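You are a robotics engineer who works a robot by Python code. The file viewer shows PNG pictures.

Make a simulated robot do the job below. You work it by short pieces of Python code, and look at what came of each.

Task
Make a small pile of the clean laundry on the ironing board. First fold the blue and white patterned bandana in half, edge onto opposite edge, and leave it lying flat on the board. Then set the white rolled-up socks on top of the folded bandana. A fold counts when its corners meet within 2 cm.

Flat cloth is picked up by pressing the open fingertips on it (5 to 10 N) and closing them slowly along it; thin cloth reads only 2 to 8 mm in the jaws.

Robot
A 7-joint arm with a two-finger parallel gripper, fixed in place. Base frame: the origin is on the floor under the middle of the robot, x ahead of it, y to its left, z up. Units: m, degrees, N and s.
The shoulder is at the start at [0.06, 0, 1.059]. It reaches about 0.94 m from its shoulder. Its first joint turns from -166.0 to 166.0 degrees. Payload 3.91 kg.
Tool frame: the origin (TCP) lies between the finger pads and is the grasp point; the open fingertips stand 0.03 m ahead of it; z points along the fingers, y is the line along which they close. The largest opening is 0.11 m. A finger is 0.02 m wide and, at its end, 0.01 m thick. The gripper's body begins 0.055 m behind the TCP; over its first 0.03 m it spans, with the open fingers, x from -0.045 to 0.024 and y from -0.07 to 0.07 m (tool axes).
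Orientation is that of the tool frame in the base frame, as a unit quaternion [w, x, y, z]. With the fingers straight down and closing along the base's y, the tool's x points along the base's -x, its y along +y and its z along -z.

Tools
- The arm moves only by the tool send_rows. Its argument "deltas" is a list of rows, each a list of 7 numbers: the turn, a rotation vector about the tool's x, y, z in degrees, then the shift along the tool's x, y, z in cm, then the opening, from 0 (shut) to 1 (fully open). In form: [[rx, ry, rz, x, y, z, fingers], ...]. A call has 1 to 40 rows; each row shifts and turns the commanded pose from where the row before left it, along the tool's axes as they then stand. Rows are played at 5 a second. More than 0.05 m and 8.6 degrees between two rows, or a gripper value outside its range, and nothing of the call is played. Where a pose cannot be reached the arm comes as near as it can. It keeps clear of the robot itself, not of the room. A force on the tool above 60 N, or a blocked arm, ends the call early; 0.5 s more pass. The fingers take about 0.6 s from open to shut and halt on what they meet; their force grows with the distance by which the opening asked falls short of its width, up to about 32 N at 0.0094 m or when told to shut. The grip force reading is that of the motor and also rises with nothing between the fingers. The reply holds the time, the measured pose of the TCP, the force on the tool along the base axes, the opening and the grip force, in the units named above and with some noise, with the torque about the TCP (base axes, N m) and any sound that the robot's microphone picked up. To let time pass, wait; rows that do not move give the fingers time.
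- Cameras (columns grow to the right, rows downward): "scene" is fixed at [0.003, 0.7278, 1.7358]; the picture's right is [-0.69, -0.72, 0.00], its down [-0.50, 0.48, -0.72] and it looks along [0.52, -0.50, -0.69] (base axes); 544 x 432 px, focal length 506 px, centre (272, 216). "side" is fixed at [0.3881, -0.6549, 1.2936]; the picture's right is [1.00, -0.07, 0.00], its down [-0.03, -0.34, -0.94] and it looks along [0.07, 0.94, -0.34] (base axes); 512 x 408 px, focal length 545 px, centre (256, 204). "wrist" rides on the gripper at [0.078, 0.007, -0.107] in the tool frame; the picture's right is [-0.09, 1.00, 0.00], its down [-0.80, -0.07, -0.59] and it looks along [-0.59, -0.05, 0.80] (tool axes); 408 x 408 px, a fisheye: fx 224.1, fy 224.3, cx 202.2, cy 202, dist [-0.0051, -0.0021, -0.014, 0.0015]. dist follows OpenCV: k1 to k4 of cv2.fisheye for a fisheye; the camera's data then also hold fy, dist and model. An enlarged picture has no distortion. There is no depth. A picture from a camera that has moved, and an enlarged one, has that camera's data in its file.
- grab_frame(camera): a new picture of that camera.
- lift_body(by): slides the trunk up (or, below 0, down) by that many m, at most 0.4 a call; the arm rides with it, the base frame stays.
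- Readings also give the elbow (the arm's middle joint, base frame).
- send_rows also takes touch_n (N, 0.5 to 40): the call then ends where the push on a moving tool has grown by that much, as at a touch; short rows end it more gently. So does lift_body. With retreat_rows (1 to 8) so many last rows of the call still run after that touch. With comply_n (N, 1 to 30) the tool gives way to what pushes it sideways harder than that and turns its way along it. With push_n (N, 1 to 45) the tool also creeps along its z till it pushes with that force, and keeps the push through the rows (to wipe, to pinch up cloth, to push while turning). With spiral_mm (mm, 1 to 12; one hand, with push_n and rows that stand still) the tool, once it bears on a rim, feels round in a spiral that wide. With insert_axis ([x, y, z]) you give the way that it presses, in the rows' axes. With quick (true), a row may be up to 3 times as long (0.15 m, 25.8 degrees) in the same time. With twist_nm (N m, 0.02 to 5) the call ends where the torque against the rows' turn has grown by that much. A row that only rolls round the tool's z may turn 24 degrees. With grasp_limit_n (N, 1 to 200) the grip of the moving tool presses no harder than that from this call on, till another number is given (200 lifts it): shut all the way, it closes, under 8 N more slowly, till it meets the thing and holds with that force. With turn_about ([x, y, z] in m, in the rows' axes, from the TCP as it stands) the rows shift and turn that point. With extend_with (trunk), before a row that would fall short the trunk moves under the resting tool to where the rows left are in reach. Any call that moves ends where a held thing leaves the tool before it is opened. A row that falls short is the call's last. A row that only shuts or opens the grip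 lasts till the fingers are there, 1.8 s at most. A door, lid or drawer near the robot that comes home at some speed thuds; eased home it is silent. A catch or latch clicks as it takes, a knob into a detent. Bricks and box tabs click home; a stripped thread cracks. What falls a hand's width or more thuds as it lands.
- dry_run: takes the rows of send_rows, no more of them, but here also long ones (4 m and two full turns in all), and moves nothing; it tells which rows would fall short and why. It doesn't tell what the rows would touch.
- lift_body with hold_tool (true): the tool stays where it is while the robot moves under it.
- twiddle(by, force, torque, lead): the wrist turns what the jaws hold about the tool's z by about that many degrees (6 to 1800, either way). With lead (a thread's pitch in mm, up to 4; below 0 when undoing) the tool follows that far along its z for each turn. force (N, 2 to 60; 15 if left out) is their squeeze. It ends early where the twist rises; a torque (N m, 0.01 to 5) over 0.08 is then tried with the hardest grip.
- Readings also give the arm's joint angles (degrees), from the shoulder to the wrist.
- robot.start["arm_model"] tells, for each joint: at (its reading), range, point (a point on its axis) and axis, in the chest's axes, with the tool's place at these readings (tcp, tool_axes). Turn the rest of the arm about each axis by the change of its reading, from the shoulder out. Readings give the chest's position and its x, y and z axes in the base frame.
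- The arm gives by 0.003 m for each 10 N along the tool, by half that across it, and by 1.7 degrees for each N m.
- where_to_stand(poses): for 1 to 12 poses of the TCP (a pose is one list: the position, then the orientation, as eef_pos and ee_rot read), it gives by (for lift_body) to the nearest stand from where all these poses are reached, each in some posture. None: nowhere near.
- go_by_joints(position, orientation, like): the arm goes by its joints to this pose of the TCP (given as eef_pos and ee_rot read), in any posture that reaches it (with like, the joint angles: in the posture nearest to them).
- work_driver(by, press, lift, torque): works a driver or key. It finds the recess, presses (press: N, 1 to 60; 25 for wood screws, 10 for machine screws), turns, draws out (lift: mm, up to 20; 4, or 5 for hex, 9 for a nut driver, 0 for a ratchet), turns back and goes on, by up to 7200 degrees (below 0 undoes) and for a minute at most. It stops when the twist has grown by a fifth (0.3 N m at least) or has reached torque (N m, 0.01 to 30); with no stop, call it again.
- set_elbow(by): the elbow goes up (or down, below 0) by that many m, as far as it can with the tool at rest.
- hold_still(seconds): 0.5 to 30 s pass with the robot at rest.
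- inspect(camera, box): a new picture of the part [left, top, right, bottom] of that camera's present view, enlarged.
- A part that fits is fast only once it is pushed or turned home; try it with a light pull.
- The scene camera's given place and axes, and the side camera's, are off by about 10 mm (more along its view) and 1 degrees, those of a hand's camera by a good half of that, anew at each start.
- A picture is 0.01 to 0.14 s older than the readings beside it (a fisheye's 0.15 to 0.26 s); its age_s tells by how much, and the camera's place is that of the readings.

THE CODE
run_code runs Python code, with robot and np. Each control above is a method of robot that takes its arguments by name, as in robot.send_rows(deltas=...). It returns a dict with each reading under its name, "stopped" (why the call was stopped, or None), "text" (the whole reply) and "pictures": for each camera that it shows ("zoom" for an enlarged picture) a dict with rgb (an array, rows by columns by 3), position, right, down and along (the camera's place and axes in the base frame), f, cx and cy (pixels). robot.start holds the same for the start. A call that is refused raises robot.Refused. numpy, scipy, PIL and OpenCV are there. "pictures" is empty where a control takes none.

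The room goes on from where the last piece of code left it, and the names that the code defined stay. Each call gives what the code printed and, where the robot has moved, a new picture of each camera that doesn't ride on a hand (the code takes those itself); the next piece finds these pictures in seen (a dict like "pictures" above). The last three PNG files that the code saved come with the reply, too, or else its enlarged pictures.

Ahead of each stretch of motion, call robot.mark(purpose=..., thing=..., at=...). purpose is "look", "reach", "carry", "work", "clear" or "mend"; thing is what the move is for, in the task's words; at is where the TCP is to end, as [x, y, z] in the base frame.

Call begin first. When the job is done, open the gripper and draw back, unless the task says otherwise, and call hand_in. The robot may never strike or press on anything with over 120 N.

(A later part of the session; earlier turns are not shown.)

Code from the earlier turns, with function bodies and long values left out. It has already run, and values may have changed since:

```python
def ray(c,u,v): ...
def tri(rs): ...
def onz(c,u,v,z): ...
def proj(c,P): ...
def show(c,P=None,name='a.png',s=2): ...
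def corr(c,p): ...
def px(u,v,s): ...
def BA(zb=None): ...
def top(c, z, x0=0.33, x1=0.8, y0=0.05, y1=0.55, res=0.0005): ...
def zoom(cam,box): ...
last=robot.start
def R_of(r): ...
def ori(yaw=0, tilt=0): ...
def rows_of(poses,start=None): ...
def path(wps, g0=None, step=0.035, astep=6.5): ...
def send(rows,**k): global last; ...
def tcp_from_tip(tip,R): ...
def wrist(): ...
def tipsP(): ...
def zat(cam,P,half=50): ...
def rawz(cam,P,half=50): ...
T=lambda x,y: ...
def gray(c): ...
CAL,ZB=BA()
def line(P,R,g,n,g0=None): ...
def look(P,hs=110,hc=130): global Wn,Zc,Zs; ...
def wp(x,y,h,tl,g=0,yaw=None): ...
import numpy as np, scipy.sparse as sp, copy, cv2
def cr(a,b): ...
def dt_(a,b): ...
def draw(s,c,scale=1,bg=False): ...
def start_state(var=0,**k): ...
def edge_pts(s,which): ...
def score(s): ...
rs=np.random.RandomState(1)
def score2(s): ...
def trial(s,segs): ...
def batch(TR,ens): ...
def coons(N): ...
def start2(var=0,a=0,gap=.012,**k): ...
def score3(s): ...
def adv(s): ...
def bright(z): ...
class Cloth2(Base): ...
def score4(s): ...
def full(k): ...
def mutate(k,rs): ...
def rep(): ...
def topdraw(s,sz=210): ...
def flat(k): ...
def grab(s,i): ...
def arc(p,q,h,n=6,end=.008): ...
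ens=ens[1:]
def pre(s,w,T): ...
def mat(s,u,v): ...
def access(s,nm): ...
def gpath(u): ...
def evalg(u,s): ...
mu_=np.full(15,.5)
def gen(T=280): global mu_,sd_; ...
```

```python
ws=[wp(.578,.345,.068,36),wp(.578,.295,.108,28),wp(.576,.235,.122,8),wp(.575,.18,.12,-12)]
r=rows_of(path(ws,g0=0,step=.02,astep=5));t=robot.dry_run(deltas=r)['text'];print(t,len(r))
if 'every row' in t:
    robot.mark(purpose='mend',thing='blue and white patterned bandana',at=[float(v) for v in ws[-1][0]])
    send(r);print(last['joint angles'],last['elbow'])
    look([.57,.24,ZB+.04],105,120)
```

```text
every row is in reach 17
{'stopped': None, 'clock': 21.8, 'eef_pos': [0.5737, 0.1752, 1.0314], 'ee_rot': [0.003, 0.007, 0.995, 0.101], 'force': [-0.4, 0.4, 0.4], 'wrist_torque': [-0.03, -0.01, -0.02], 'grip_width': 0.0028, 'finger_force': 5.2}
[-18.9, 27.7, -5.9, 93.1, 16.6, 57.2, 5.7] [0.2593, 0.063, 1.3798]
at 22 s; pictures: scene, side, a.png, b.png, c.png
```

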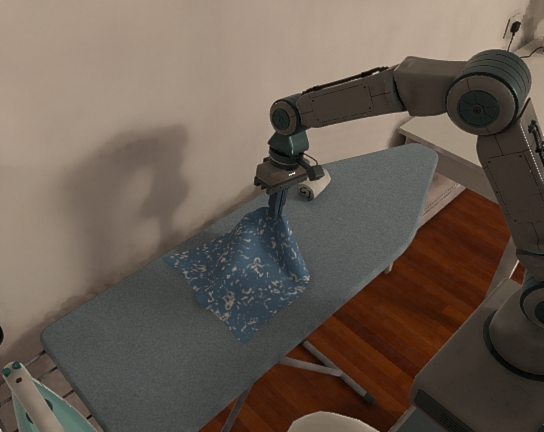

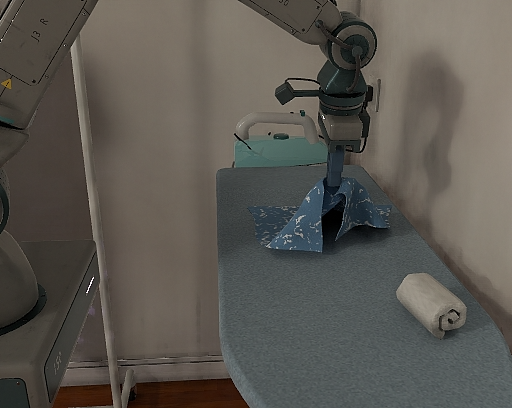

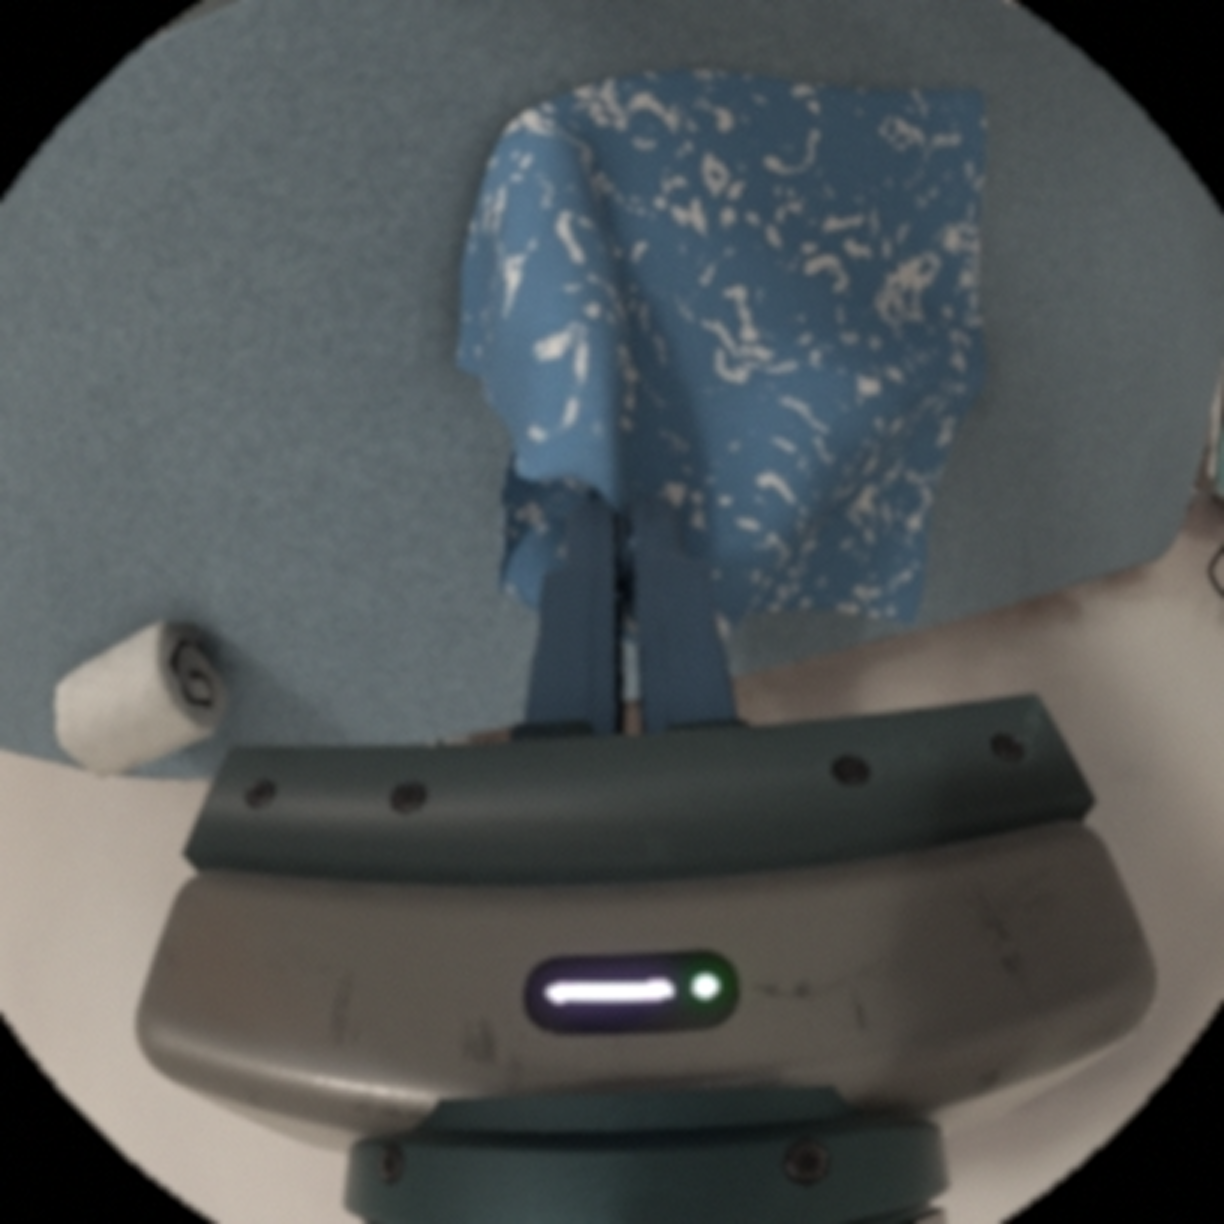

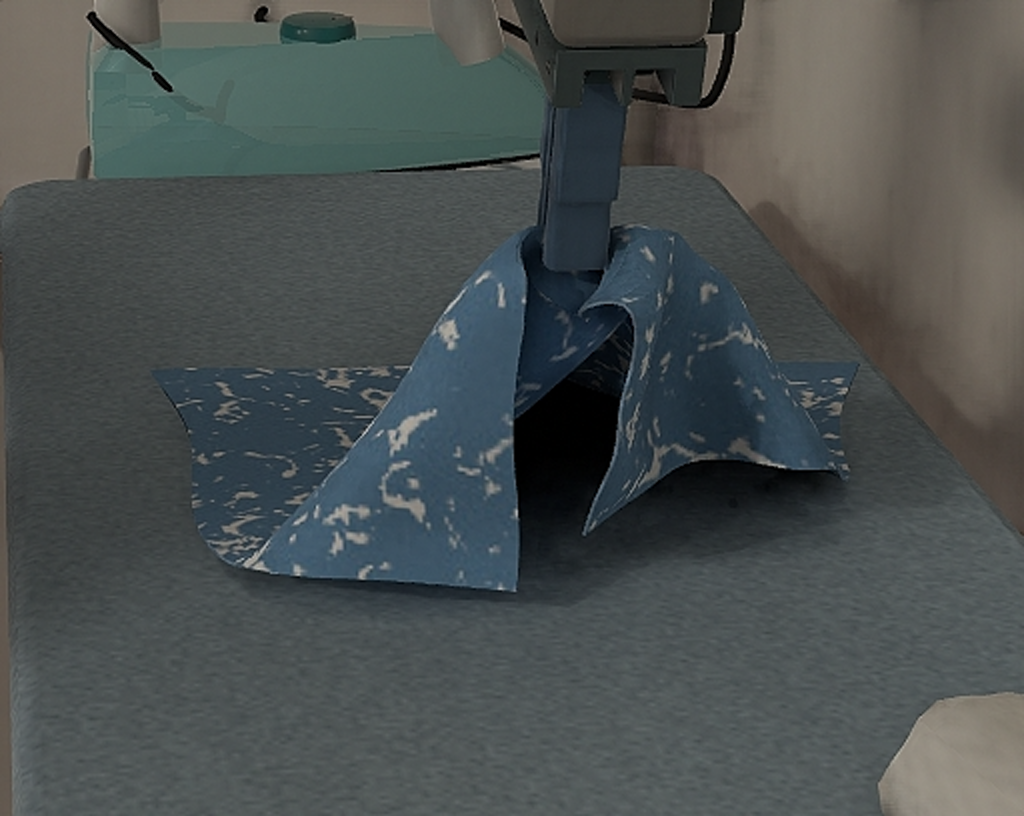

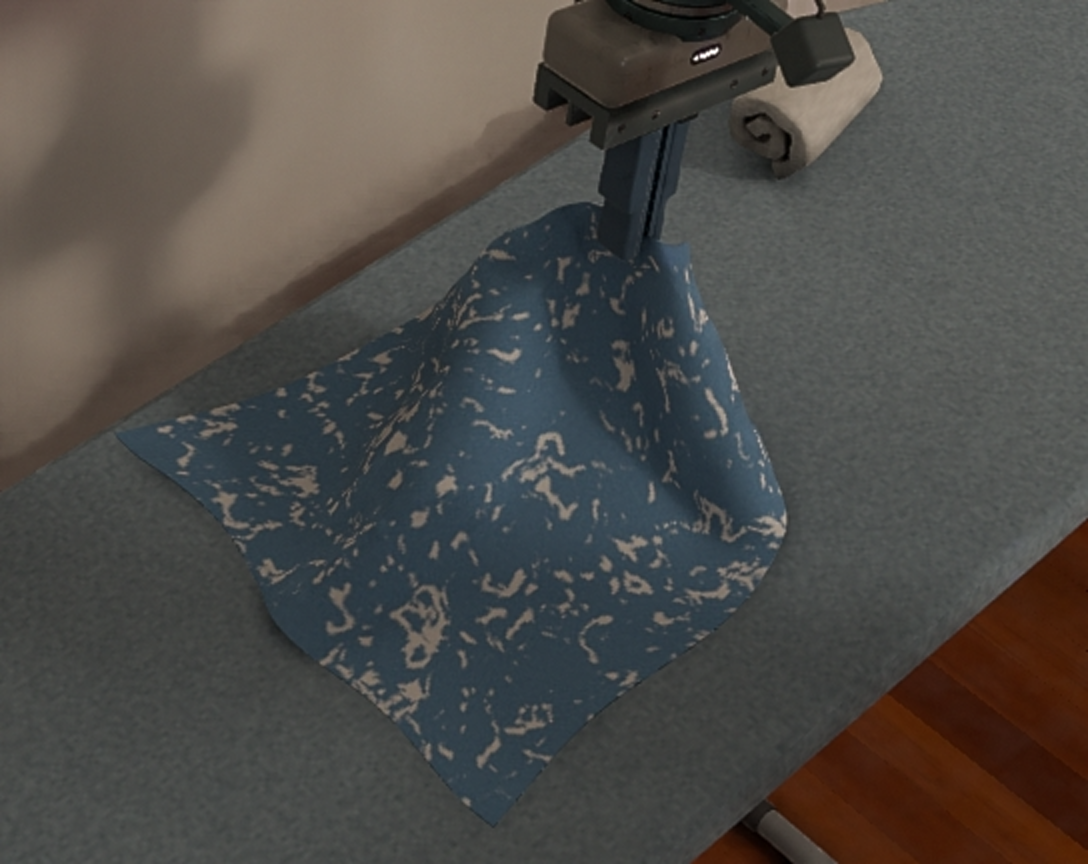

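```python
obs4=(Zs,Zc,Wn)
print('C',tri([ray(Zs,*px(516,592,2)),ray(Wn,*px(458,362,3))]))
print('A',onz(Zc,*px(115,432,2),ZB),'D',onz(Zc,*px(495,827,2),ZB))
Bs=[onz(Zs,*px(584,535,2),z) for z in np.arange(.88,.96,.01)];print(np.array(Bs))
zw=corr(robot.inspect(camera='wrist',box=[125,100,245,220])['pictures']['zoom'],np.zeros(6))
def fixw(z):
    raw=robot.grab_frame(camera='wrist')['pictures']['wrist'];c=corr(raw,CAL['wrist'])
    M=np.stack([c['right'],c['down'],c['along']],1)@np.stack([raw['right'],raw['down'],raw['along']],0)
    d=dict(z);d['position']=c['position']
    for k in('right','down','along'): d[k]=M@z[k]
    return d
zw=fixw(zw);show(bright(zw),Bs,'a.png',2.5)
show(bright(zat('side',[.58,.17,.945],52)),None,'b.png')
```

```text
C (array([0.5539, 0.1436, 0.8916]), [0.0001, 0.0001])
A [0.7472 0.3743 0.8791] D [0.4415 0.3865 0.8791]
[[0.5922 0.2106 0.88  ]
 [0.5872 0.1899 0.89  ]
 [0.5823 0.1692 0.9   ]
 [0.5774 0.1484 0.91  ]
 [0.5724 0.1277 0.92  ]
 [0.5675 0.107  0.93  ]
 [0.5626 0.0862 0.94  ]
 [0.5576 0.0655 0.95  ]]
at 23 s; pictures: a.png, b.png
```

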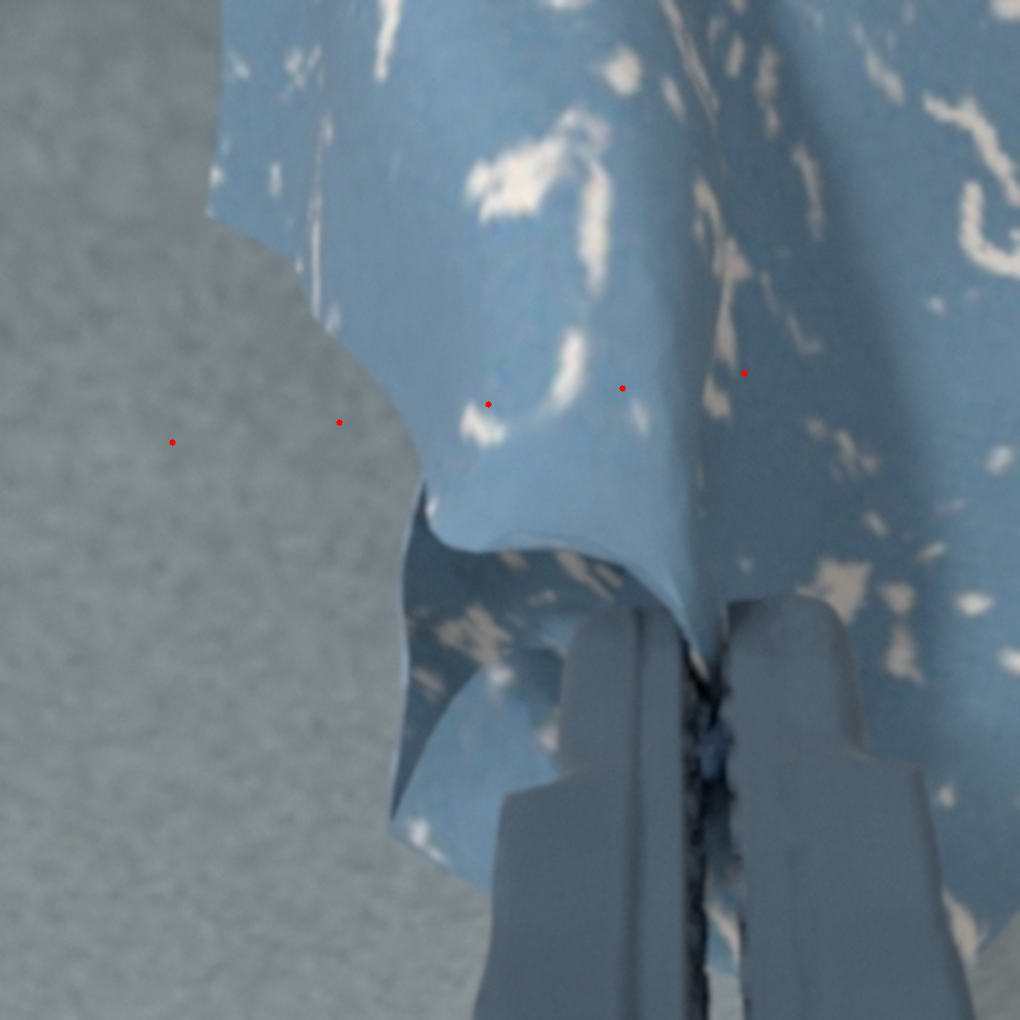

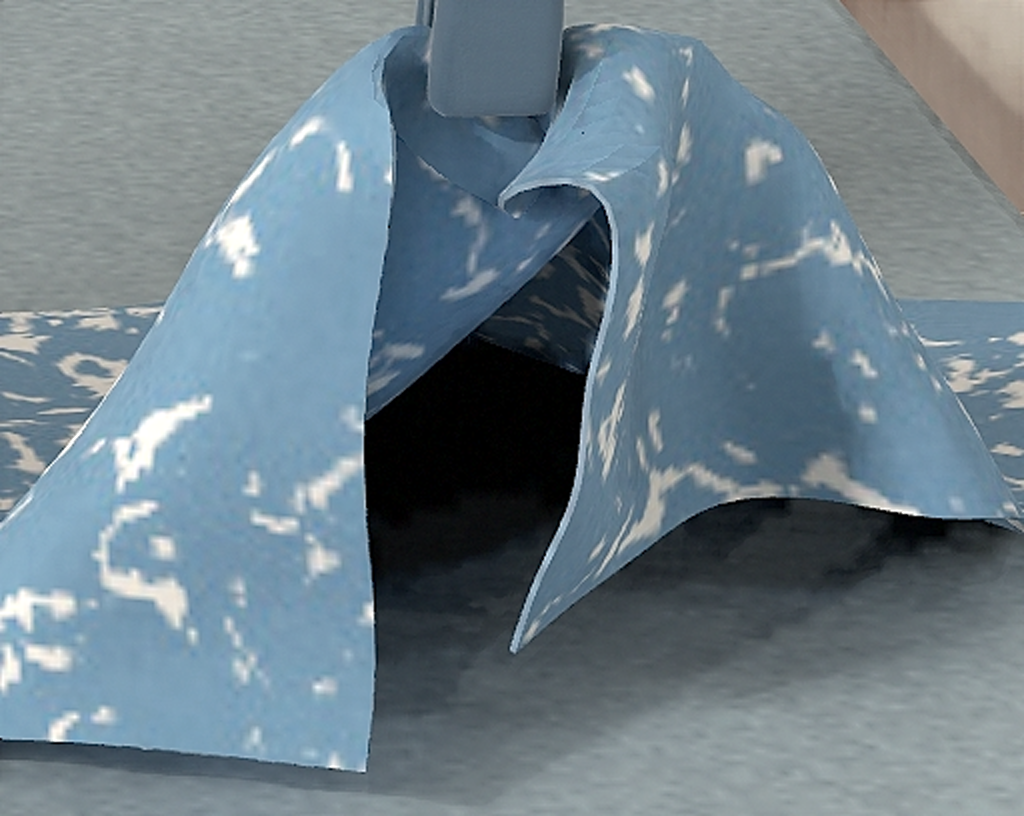

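```python
ws=[wp(.572,.186,.098,-14),wp(.558,.212,.07,-15)]
robot.mark(purpose='mend',thing='blue and white patterned bandana',at=[float(v) for v in ws[-1][0]])
send(rows_of(path(ws,g0=0,step=.015,astep=5)))
look([.57,.24,ZB+.03],105,120)
```

```text
{'stopped': None, 'clock': 24.4, 'eef_pos': [0.5597, 0.2028, 0.9798], 'ee_rot': [-0.001, 0.01, 0.991, 0.131], 'force': [0.9, 0.8, 1.0], 'wrist_torque': [0.01, 0.0, 0.01], 'grip_width': 0.0027, 'finger_force': 5.2}
at 24 s; pictures: scene, side, a.png, b.png, c.png
```

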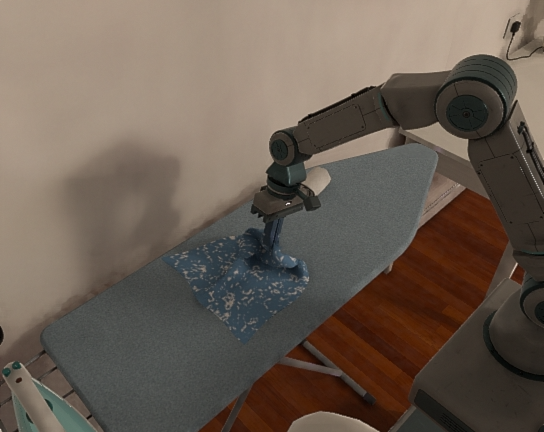

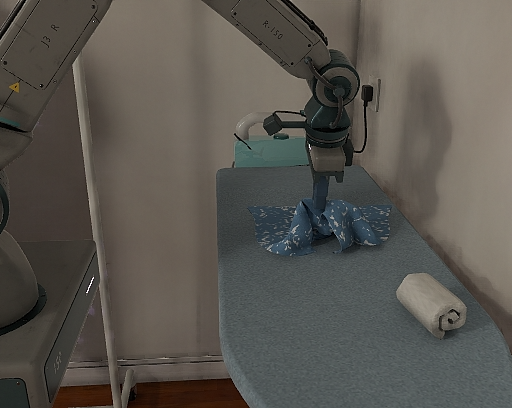

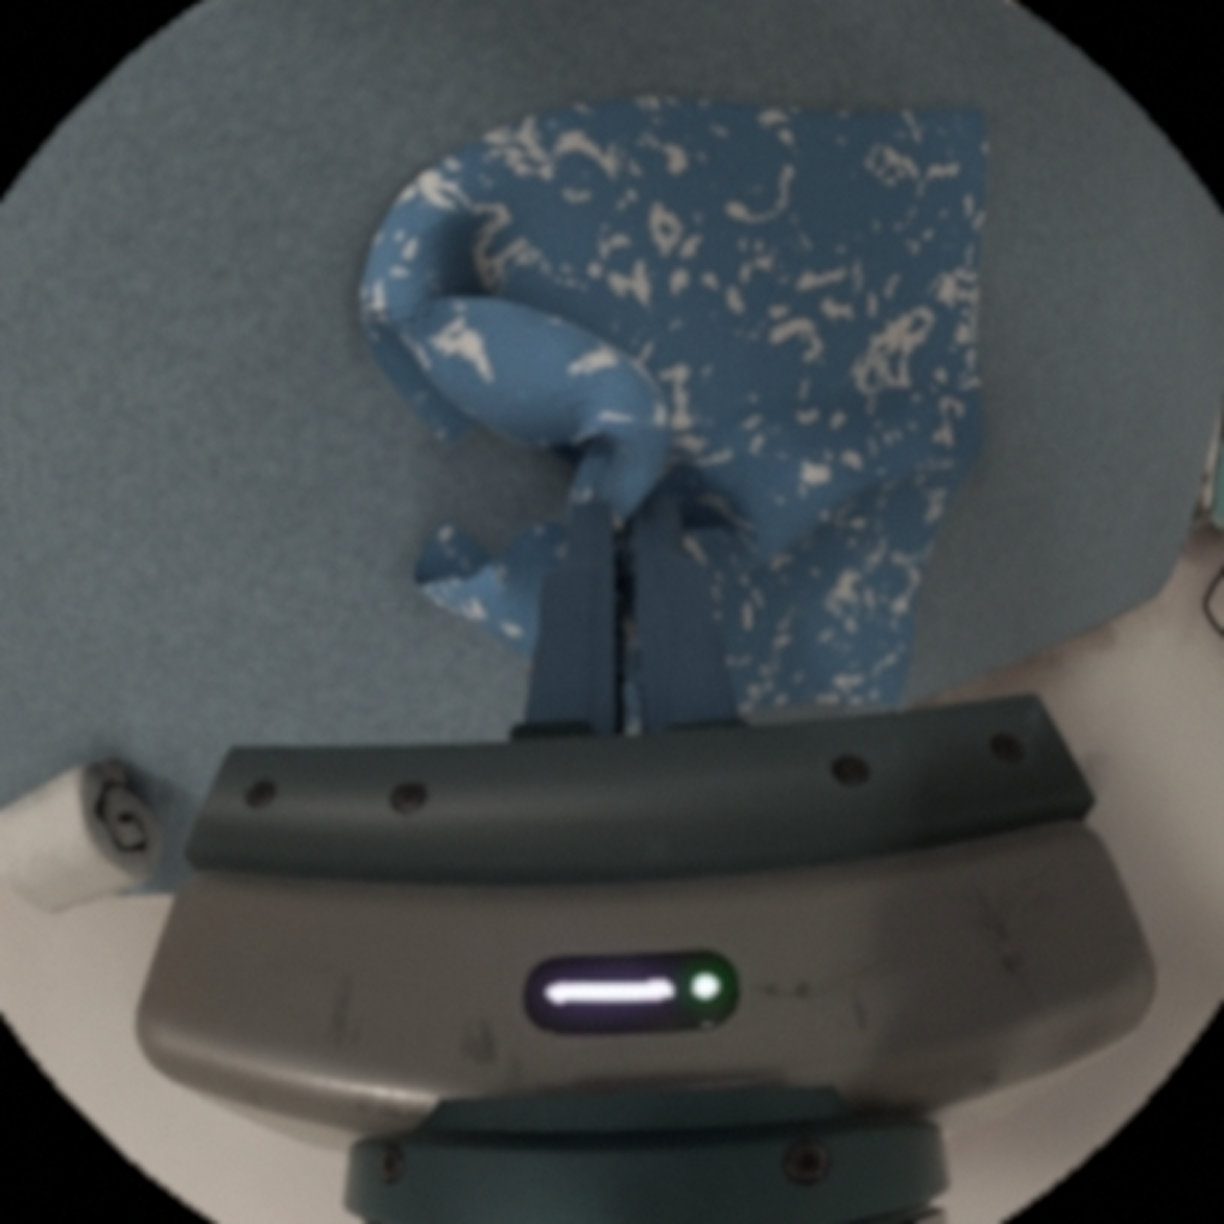

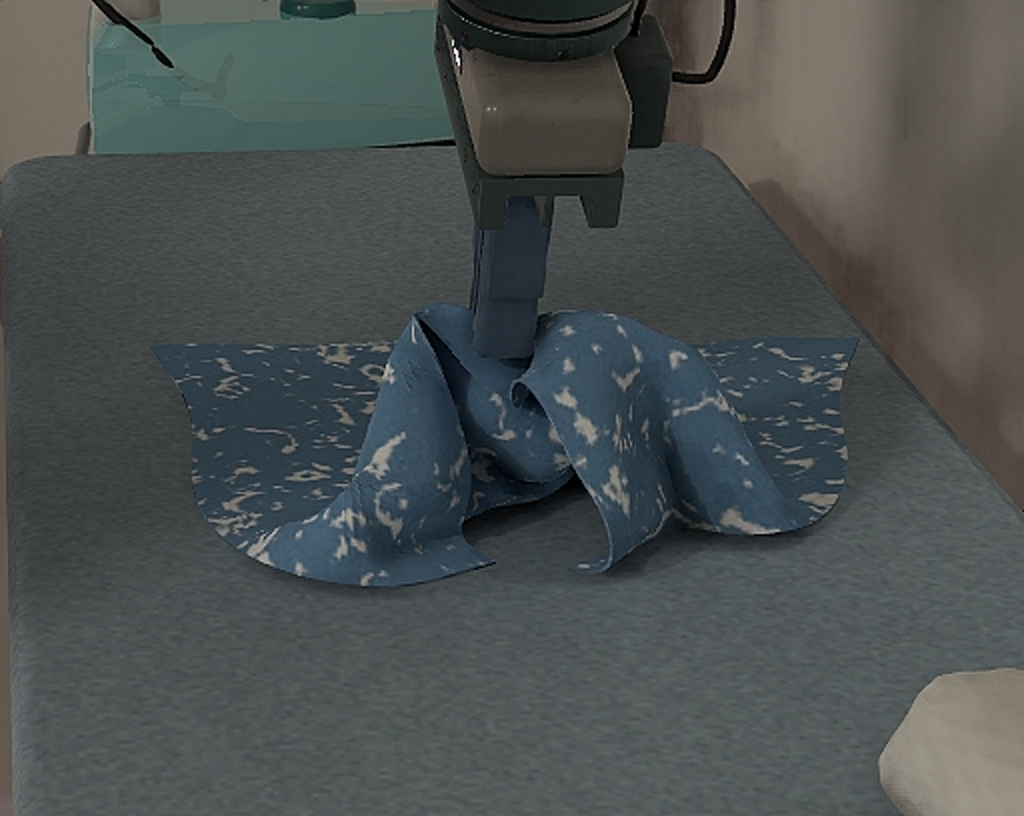

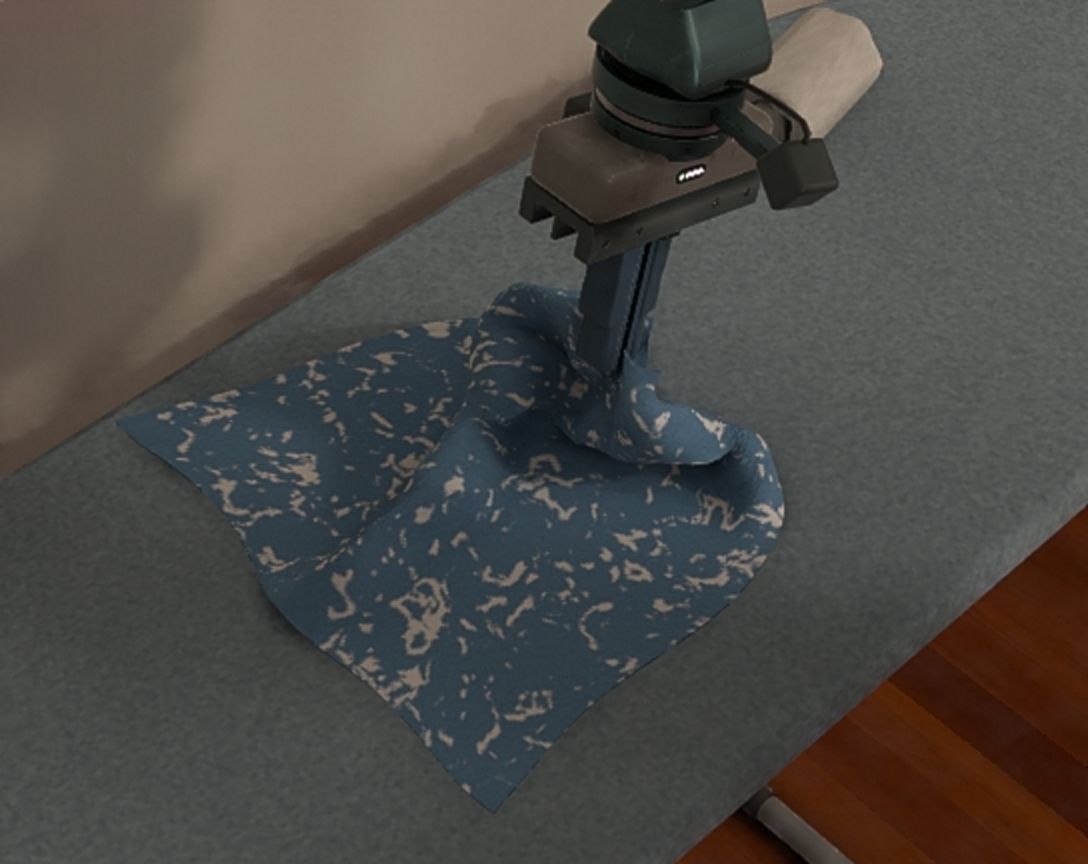

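```python
ws=[wp(.56,.252,.042,-8)]
robot.mark(purpose='mend',thing='blue and white patterned bandana',at=[float(v) for v in ws[-1][0]])
send(rows_of(path(ws,g0=0,step=.015,astep=5)))
look([.57,.24,ZB+.03],105,120)
```

```text
{'stopped': None, 'clock': 26.0, 'eef_pos': [0.5573, 0.249, 0.9516], 'ee_rot': [0.002, 0.01, 0.997, 0.072], 'force': [-0.1, -1.1, 0.5], 'wrist_torque': [-0.02, 0.0, -0.02], 'grip_width': 0.0028, 'finger_force': 5.0}
at 26 s; pictures: scene, side, a.png, b.png, c.png
```

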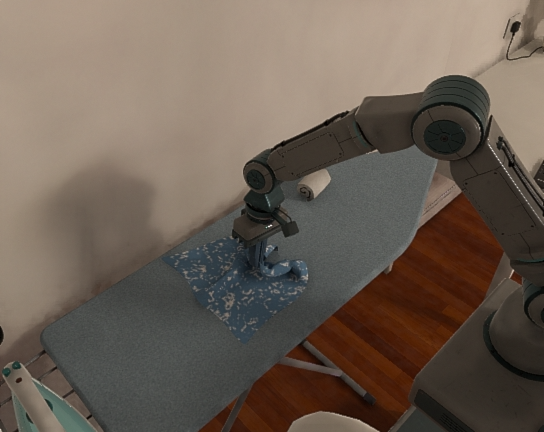

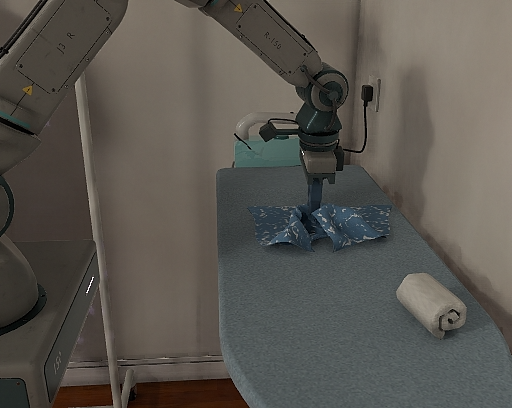

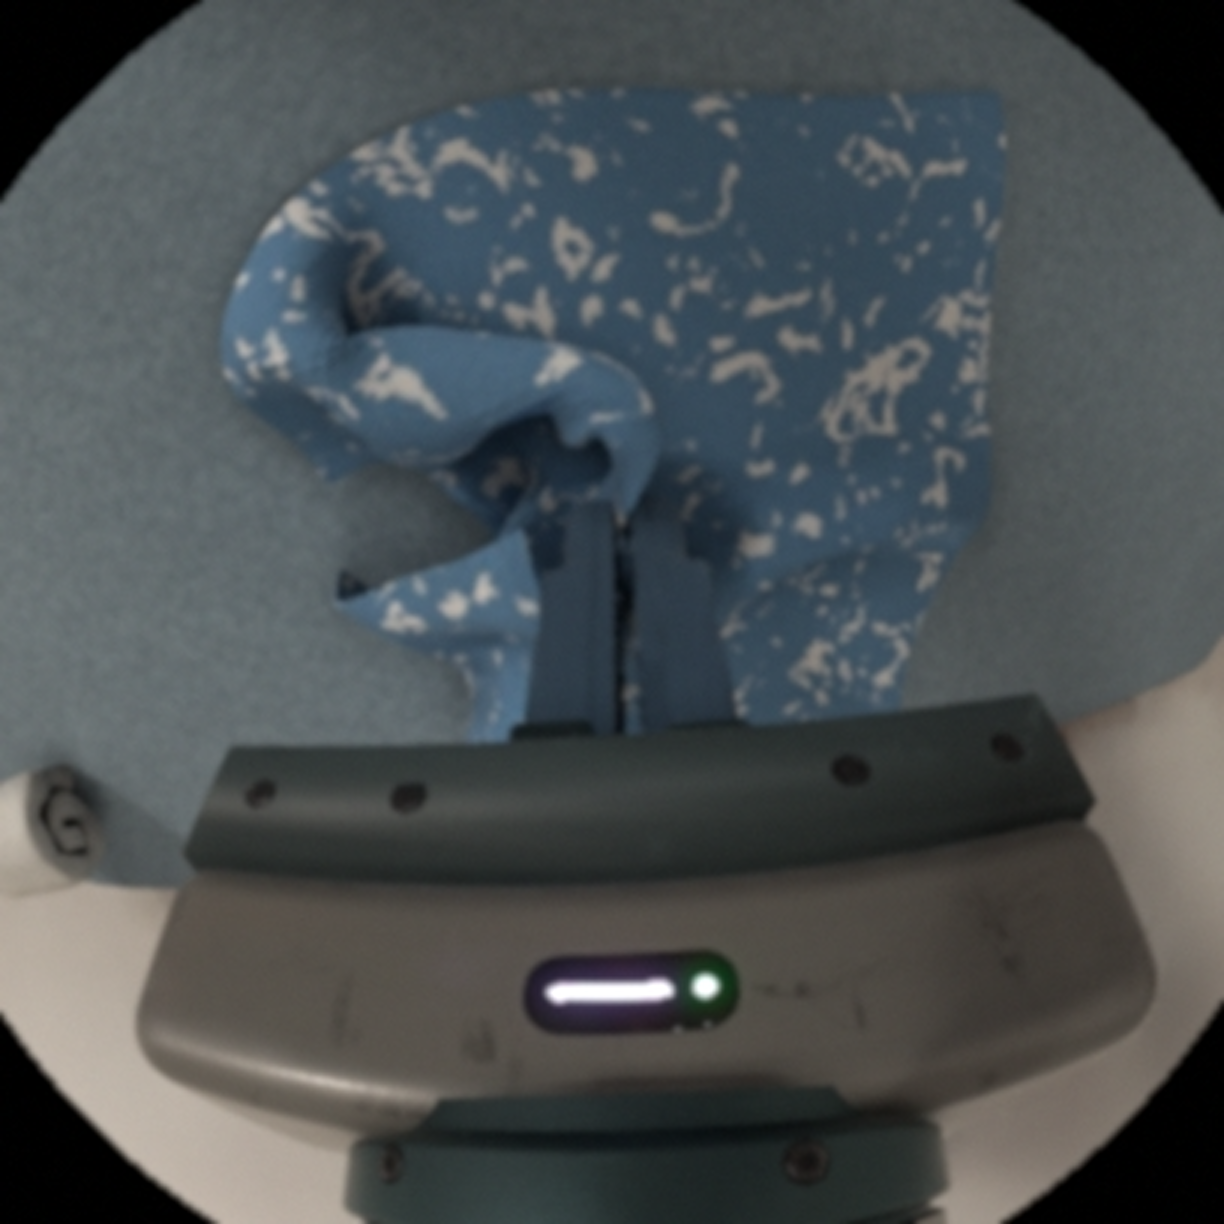

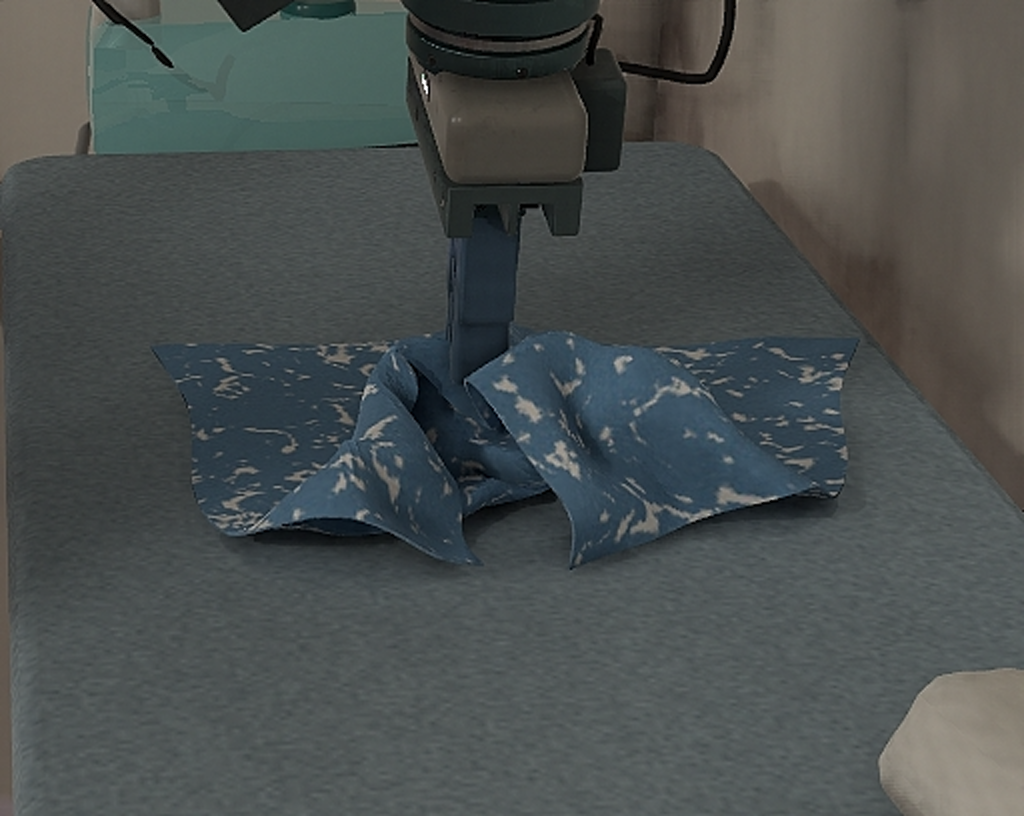

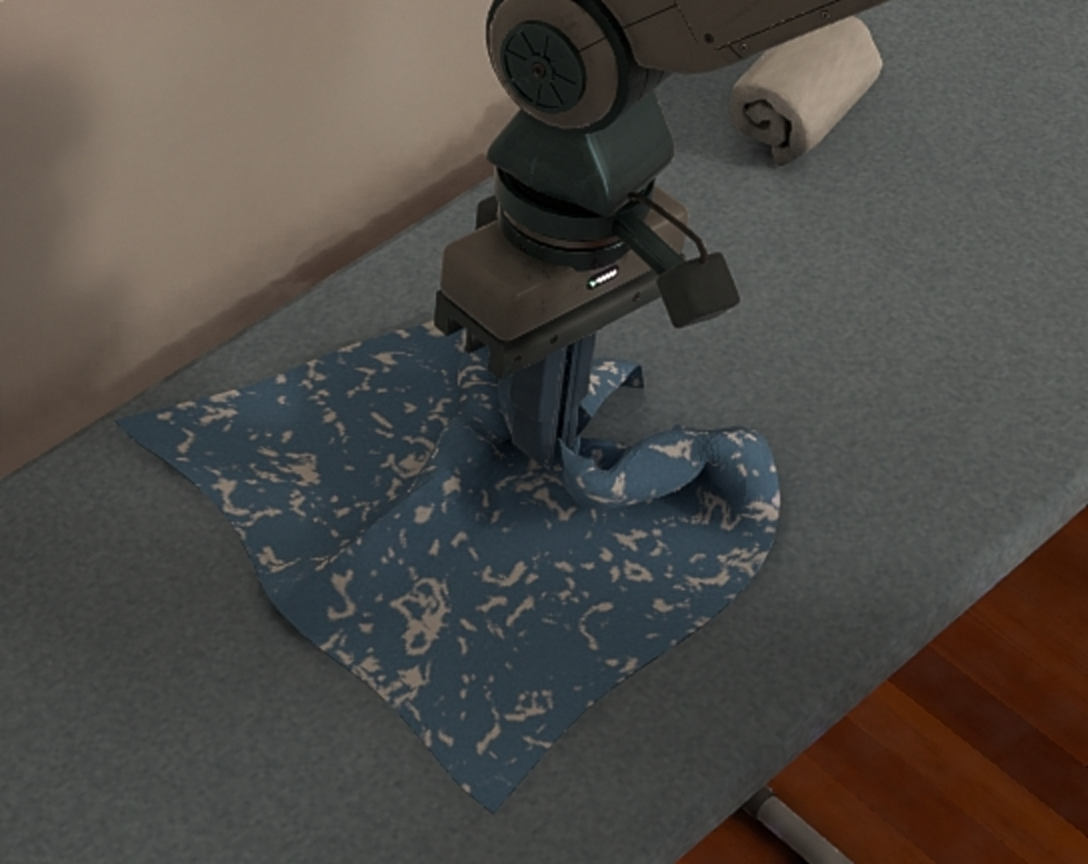

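```python
ws=[wp(.558,.247,.08,-5,.25),wp(.558,.215,.11,0,.3)]
robot.mark(purpose='clear',thing='blue and white patterned bandana',at=[float(v) for v in ws[-1][0]])
send([[0,0,0,0,0,0,.2]]+rows_of(path(ws,g0=.2,step=.025,astep=5)))
look([.57,.22,ZB+.02],95,110)
```

```text
{'stopped': None, 'clock': 28.1, 'eef_pos': [0.5591, 0.2154, 1.0187], 'ee_rot': [0.0, 0.006, 1.0, -0.001], 'force': [0.3, -0.4, 0.2], 'wrist_torque': [-0.03, 0.0, 0.02], 'grip_width': 0.0321, 'finger_force': 0.1}
at 28 s; pictures: scene, side, a.png, b.png, c.png
```

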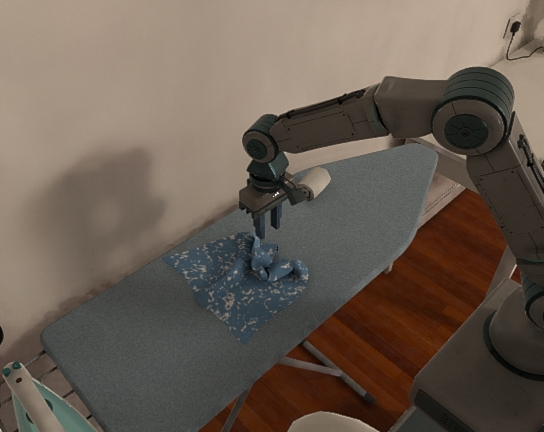

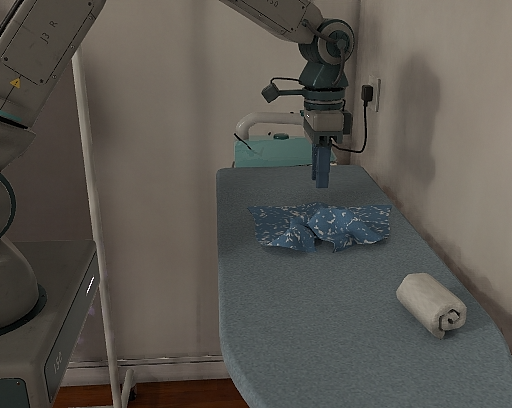

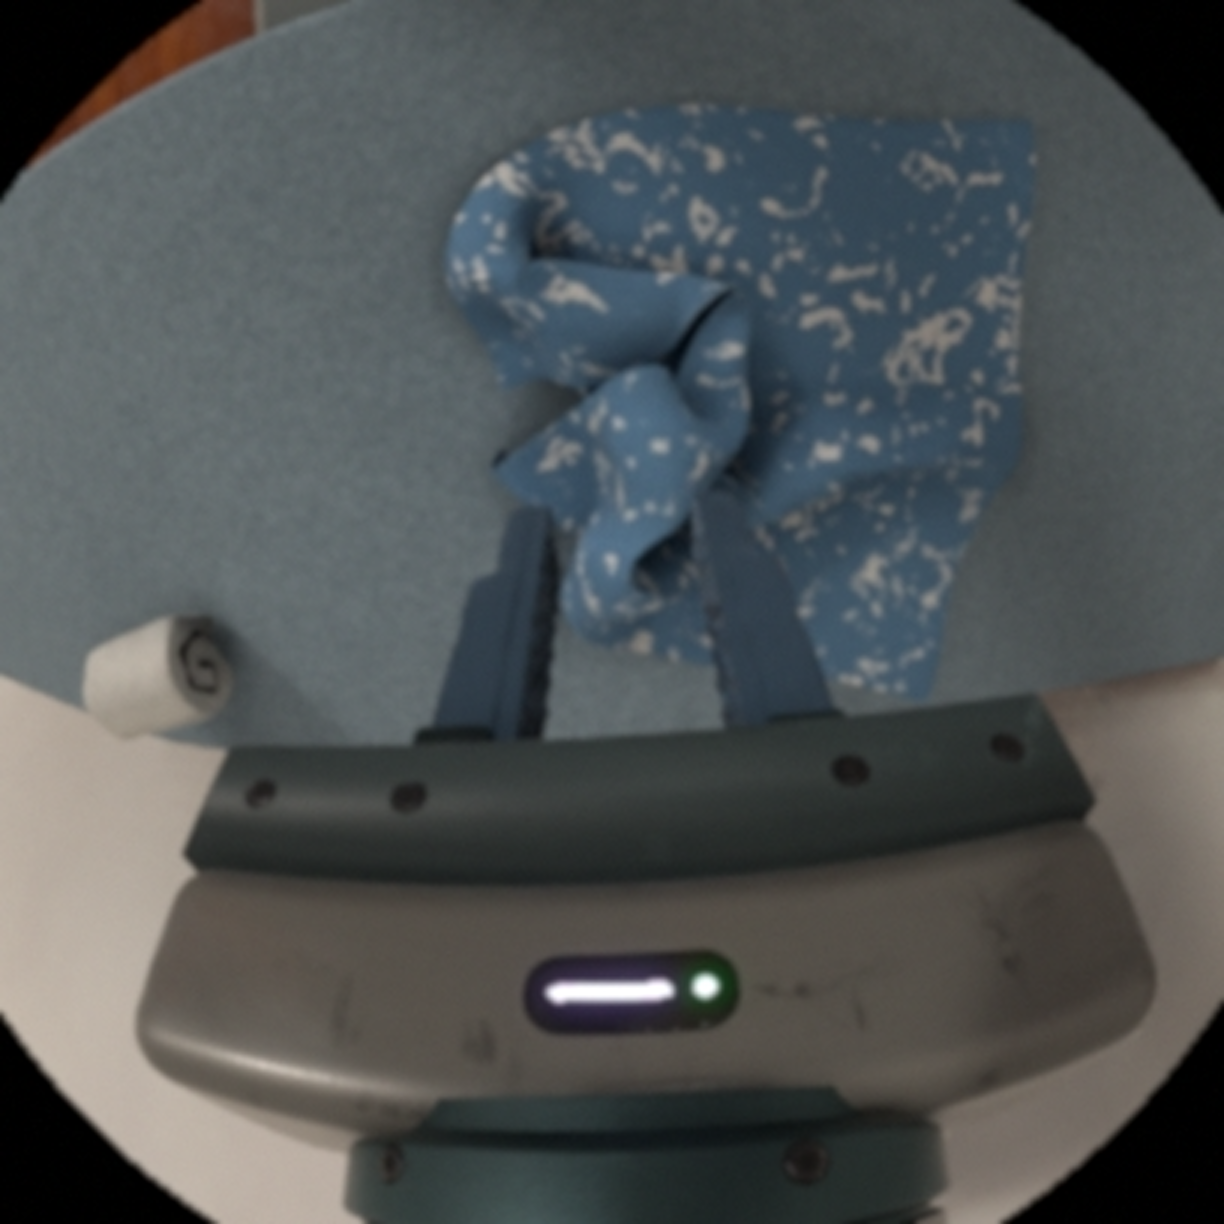

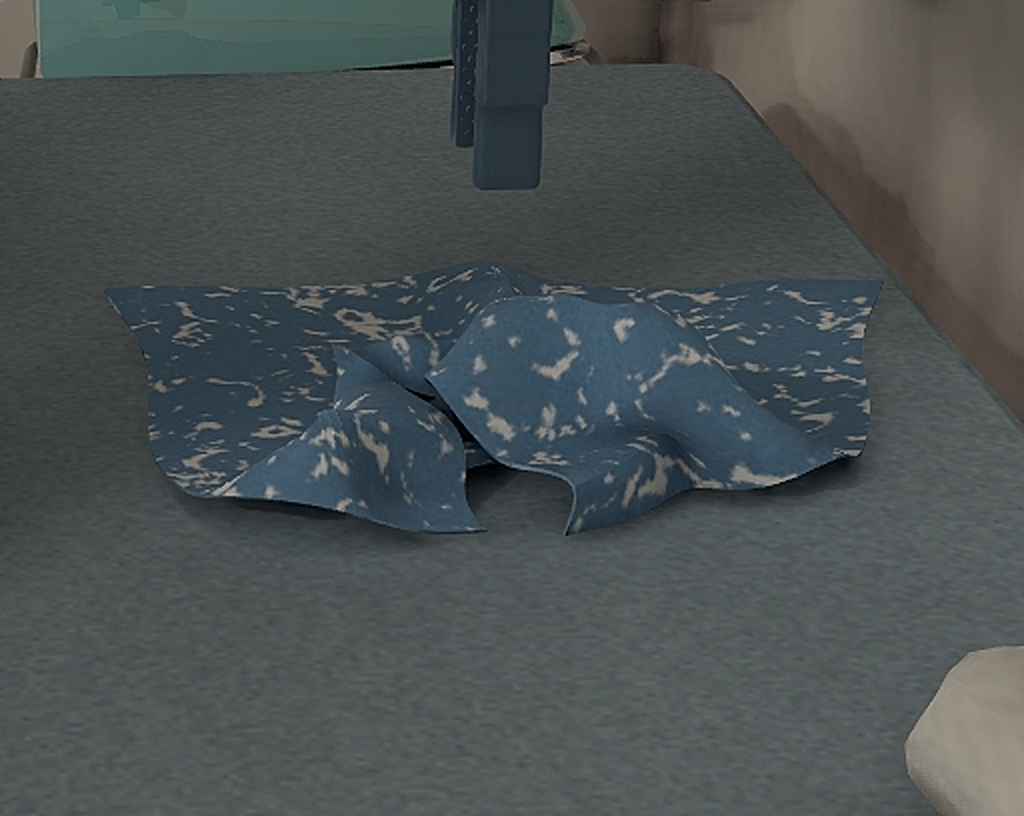

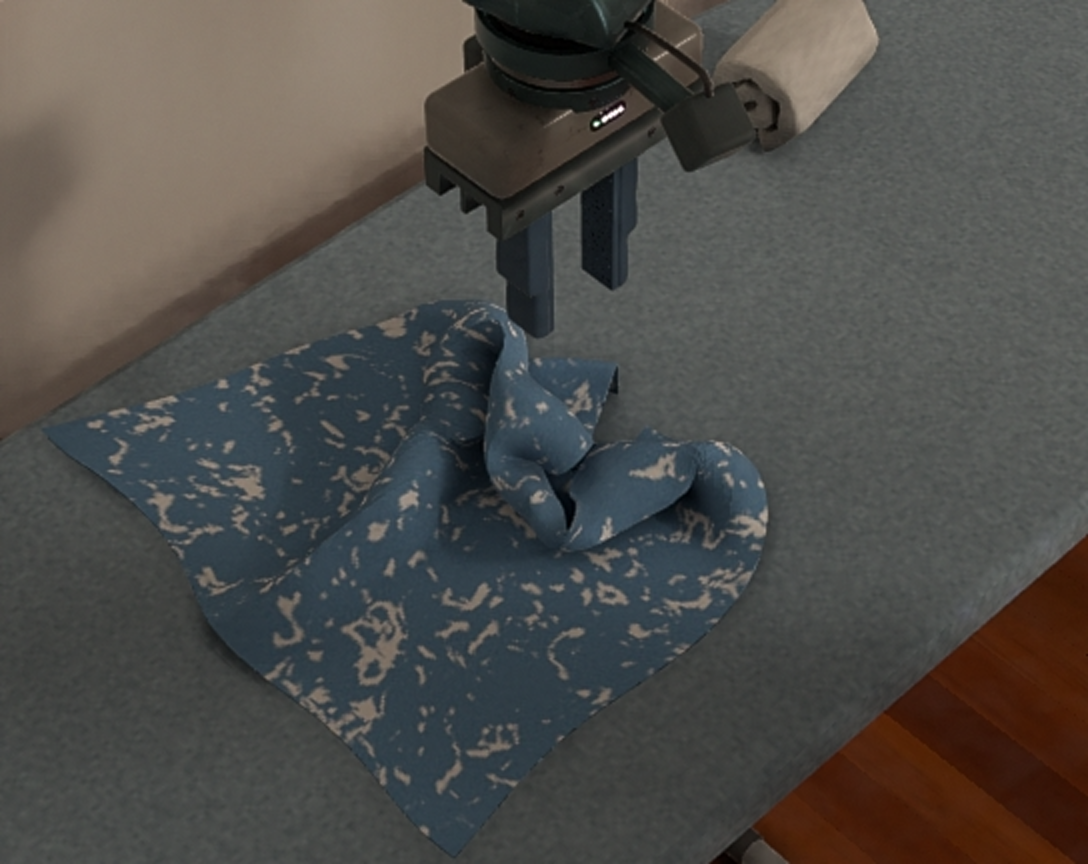

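```python
obs5=(Zs,Zc,Wn)
print('C',tri([ray(Zs,*px(487,531,2)),ray(Zc,*px(651,428,2)),ray(Wn,*px(503,388,3))]))
print('B',tri([ray(Zs,*px(567,535,2)),ray(Zc,*px(619,394,2))]))
def wz(P,half=45):
    u,v=proj(wrist(),np.array(P))[0]
    return fixw(robot.inspect(camera='wrist',box=[int(round(np.clip(b,0,408))) for b in(u-half,v-half,u+half,v+half)])['pictures']['zoom'])
a5=wz([.555,.175,.89],48);b5=zat('side',[.56,.175,.89],43);c5=zat('scene',[.56,.18,.89],45)
show(bright(a5),None,'a.png',2.5);show(bright(b5),None,'b.png');show(bright(c5),None,'c.png')
```

```text
C (array([0.5524, 0.1702, 0.8786]), [0.0008, 0.0011, 0.0007])
B (array([0.5777, 0.1653, 0.8786]), [0.0006, 0.0006])
at 28 s; pictures: a.png, b.png, c.png
```

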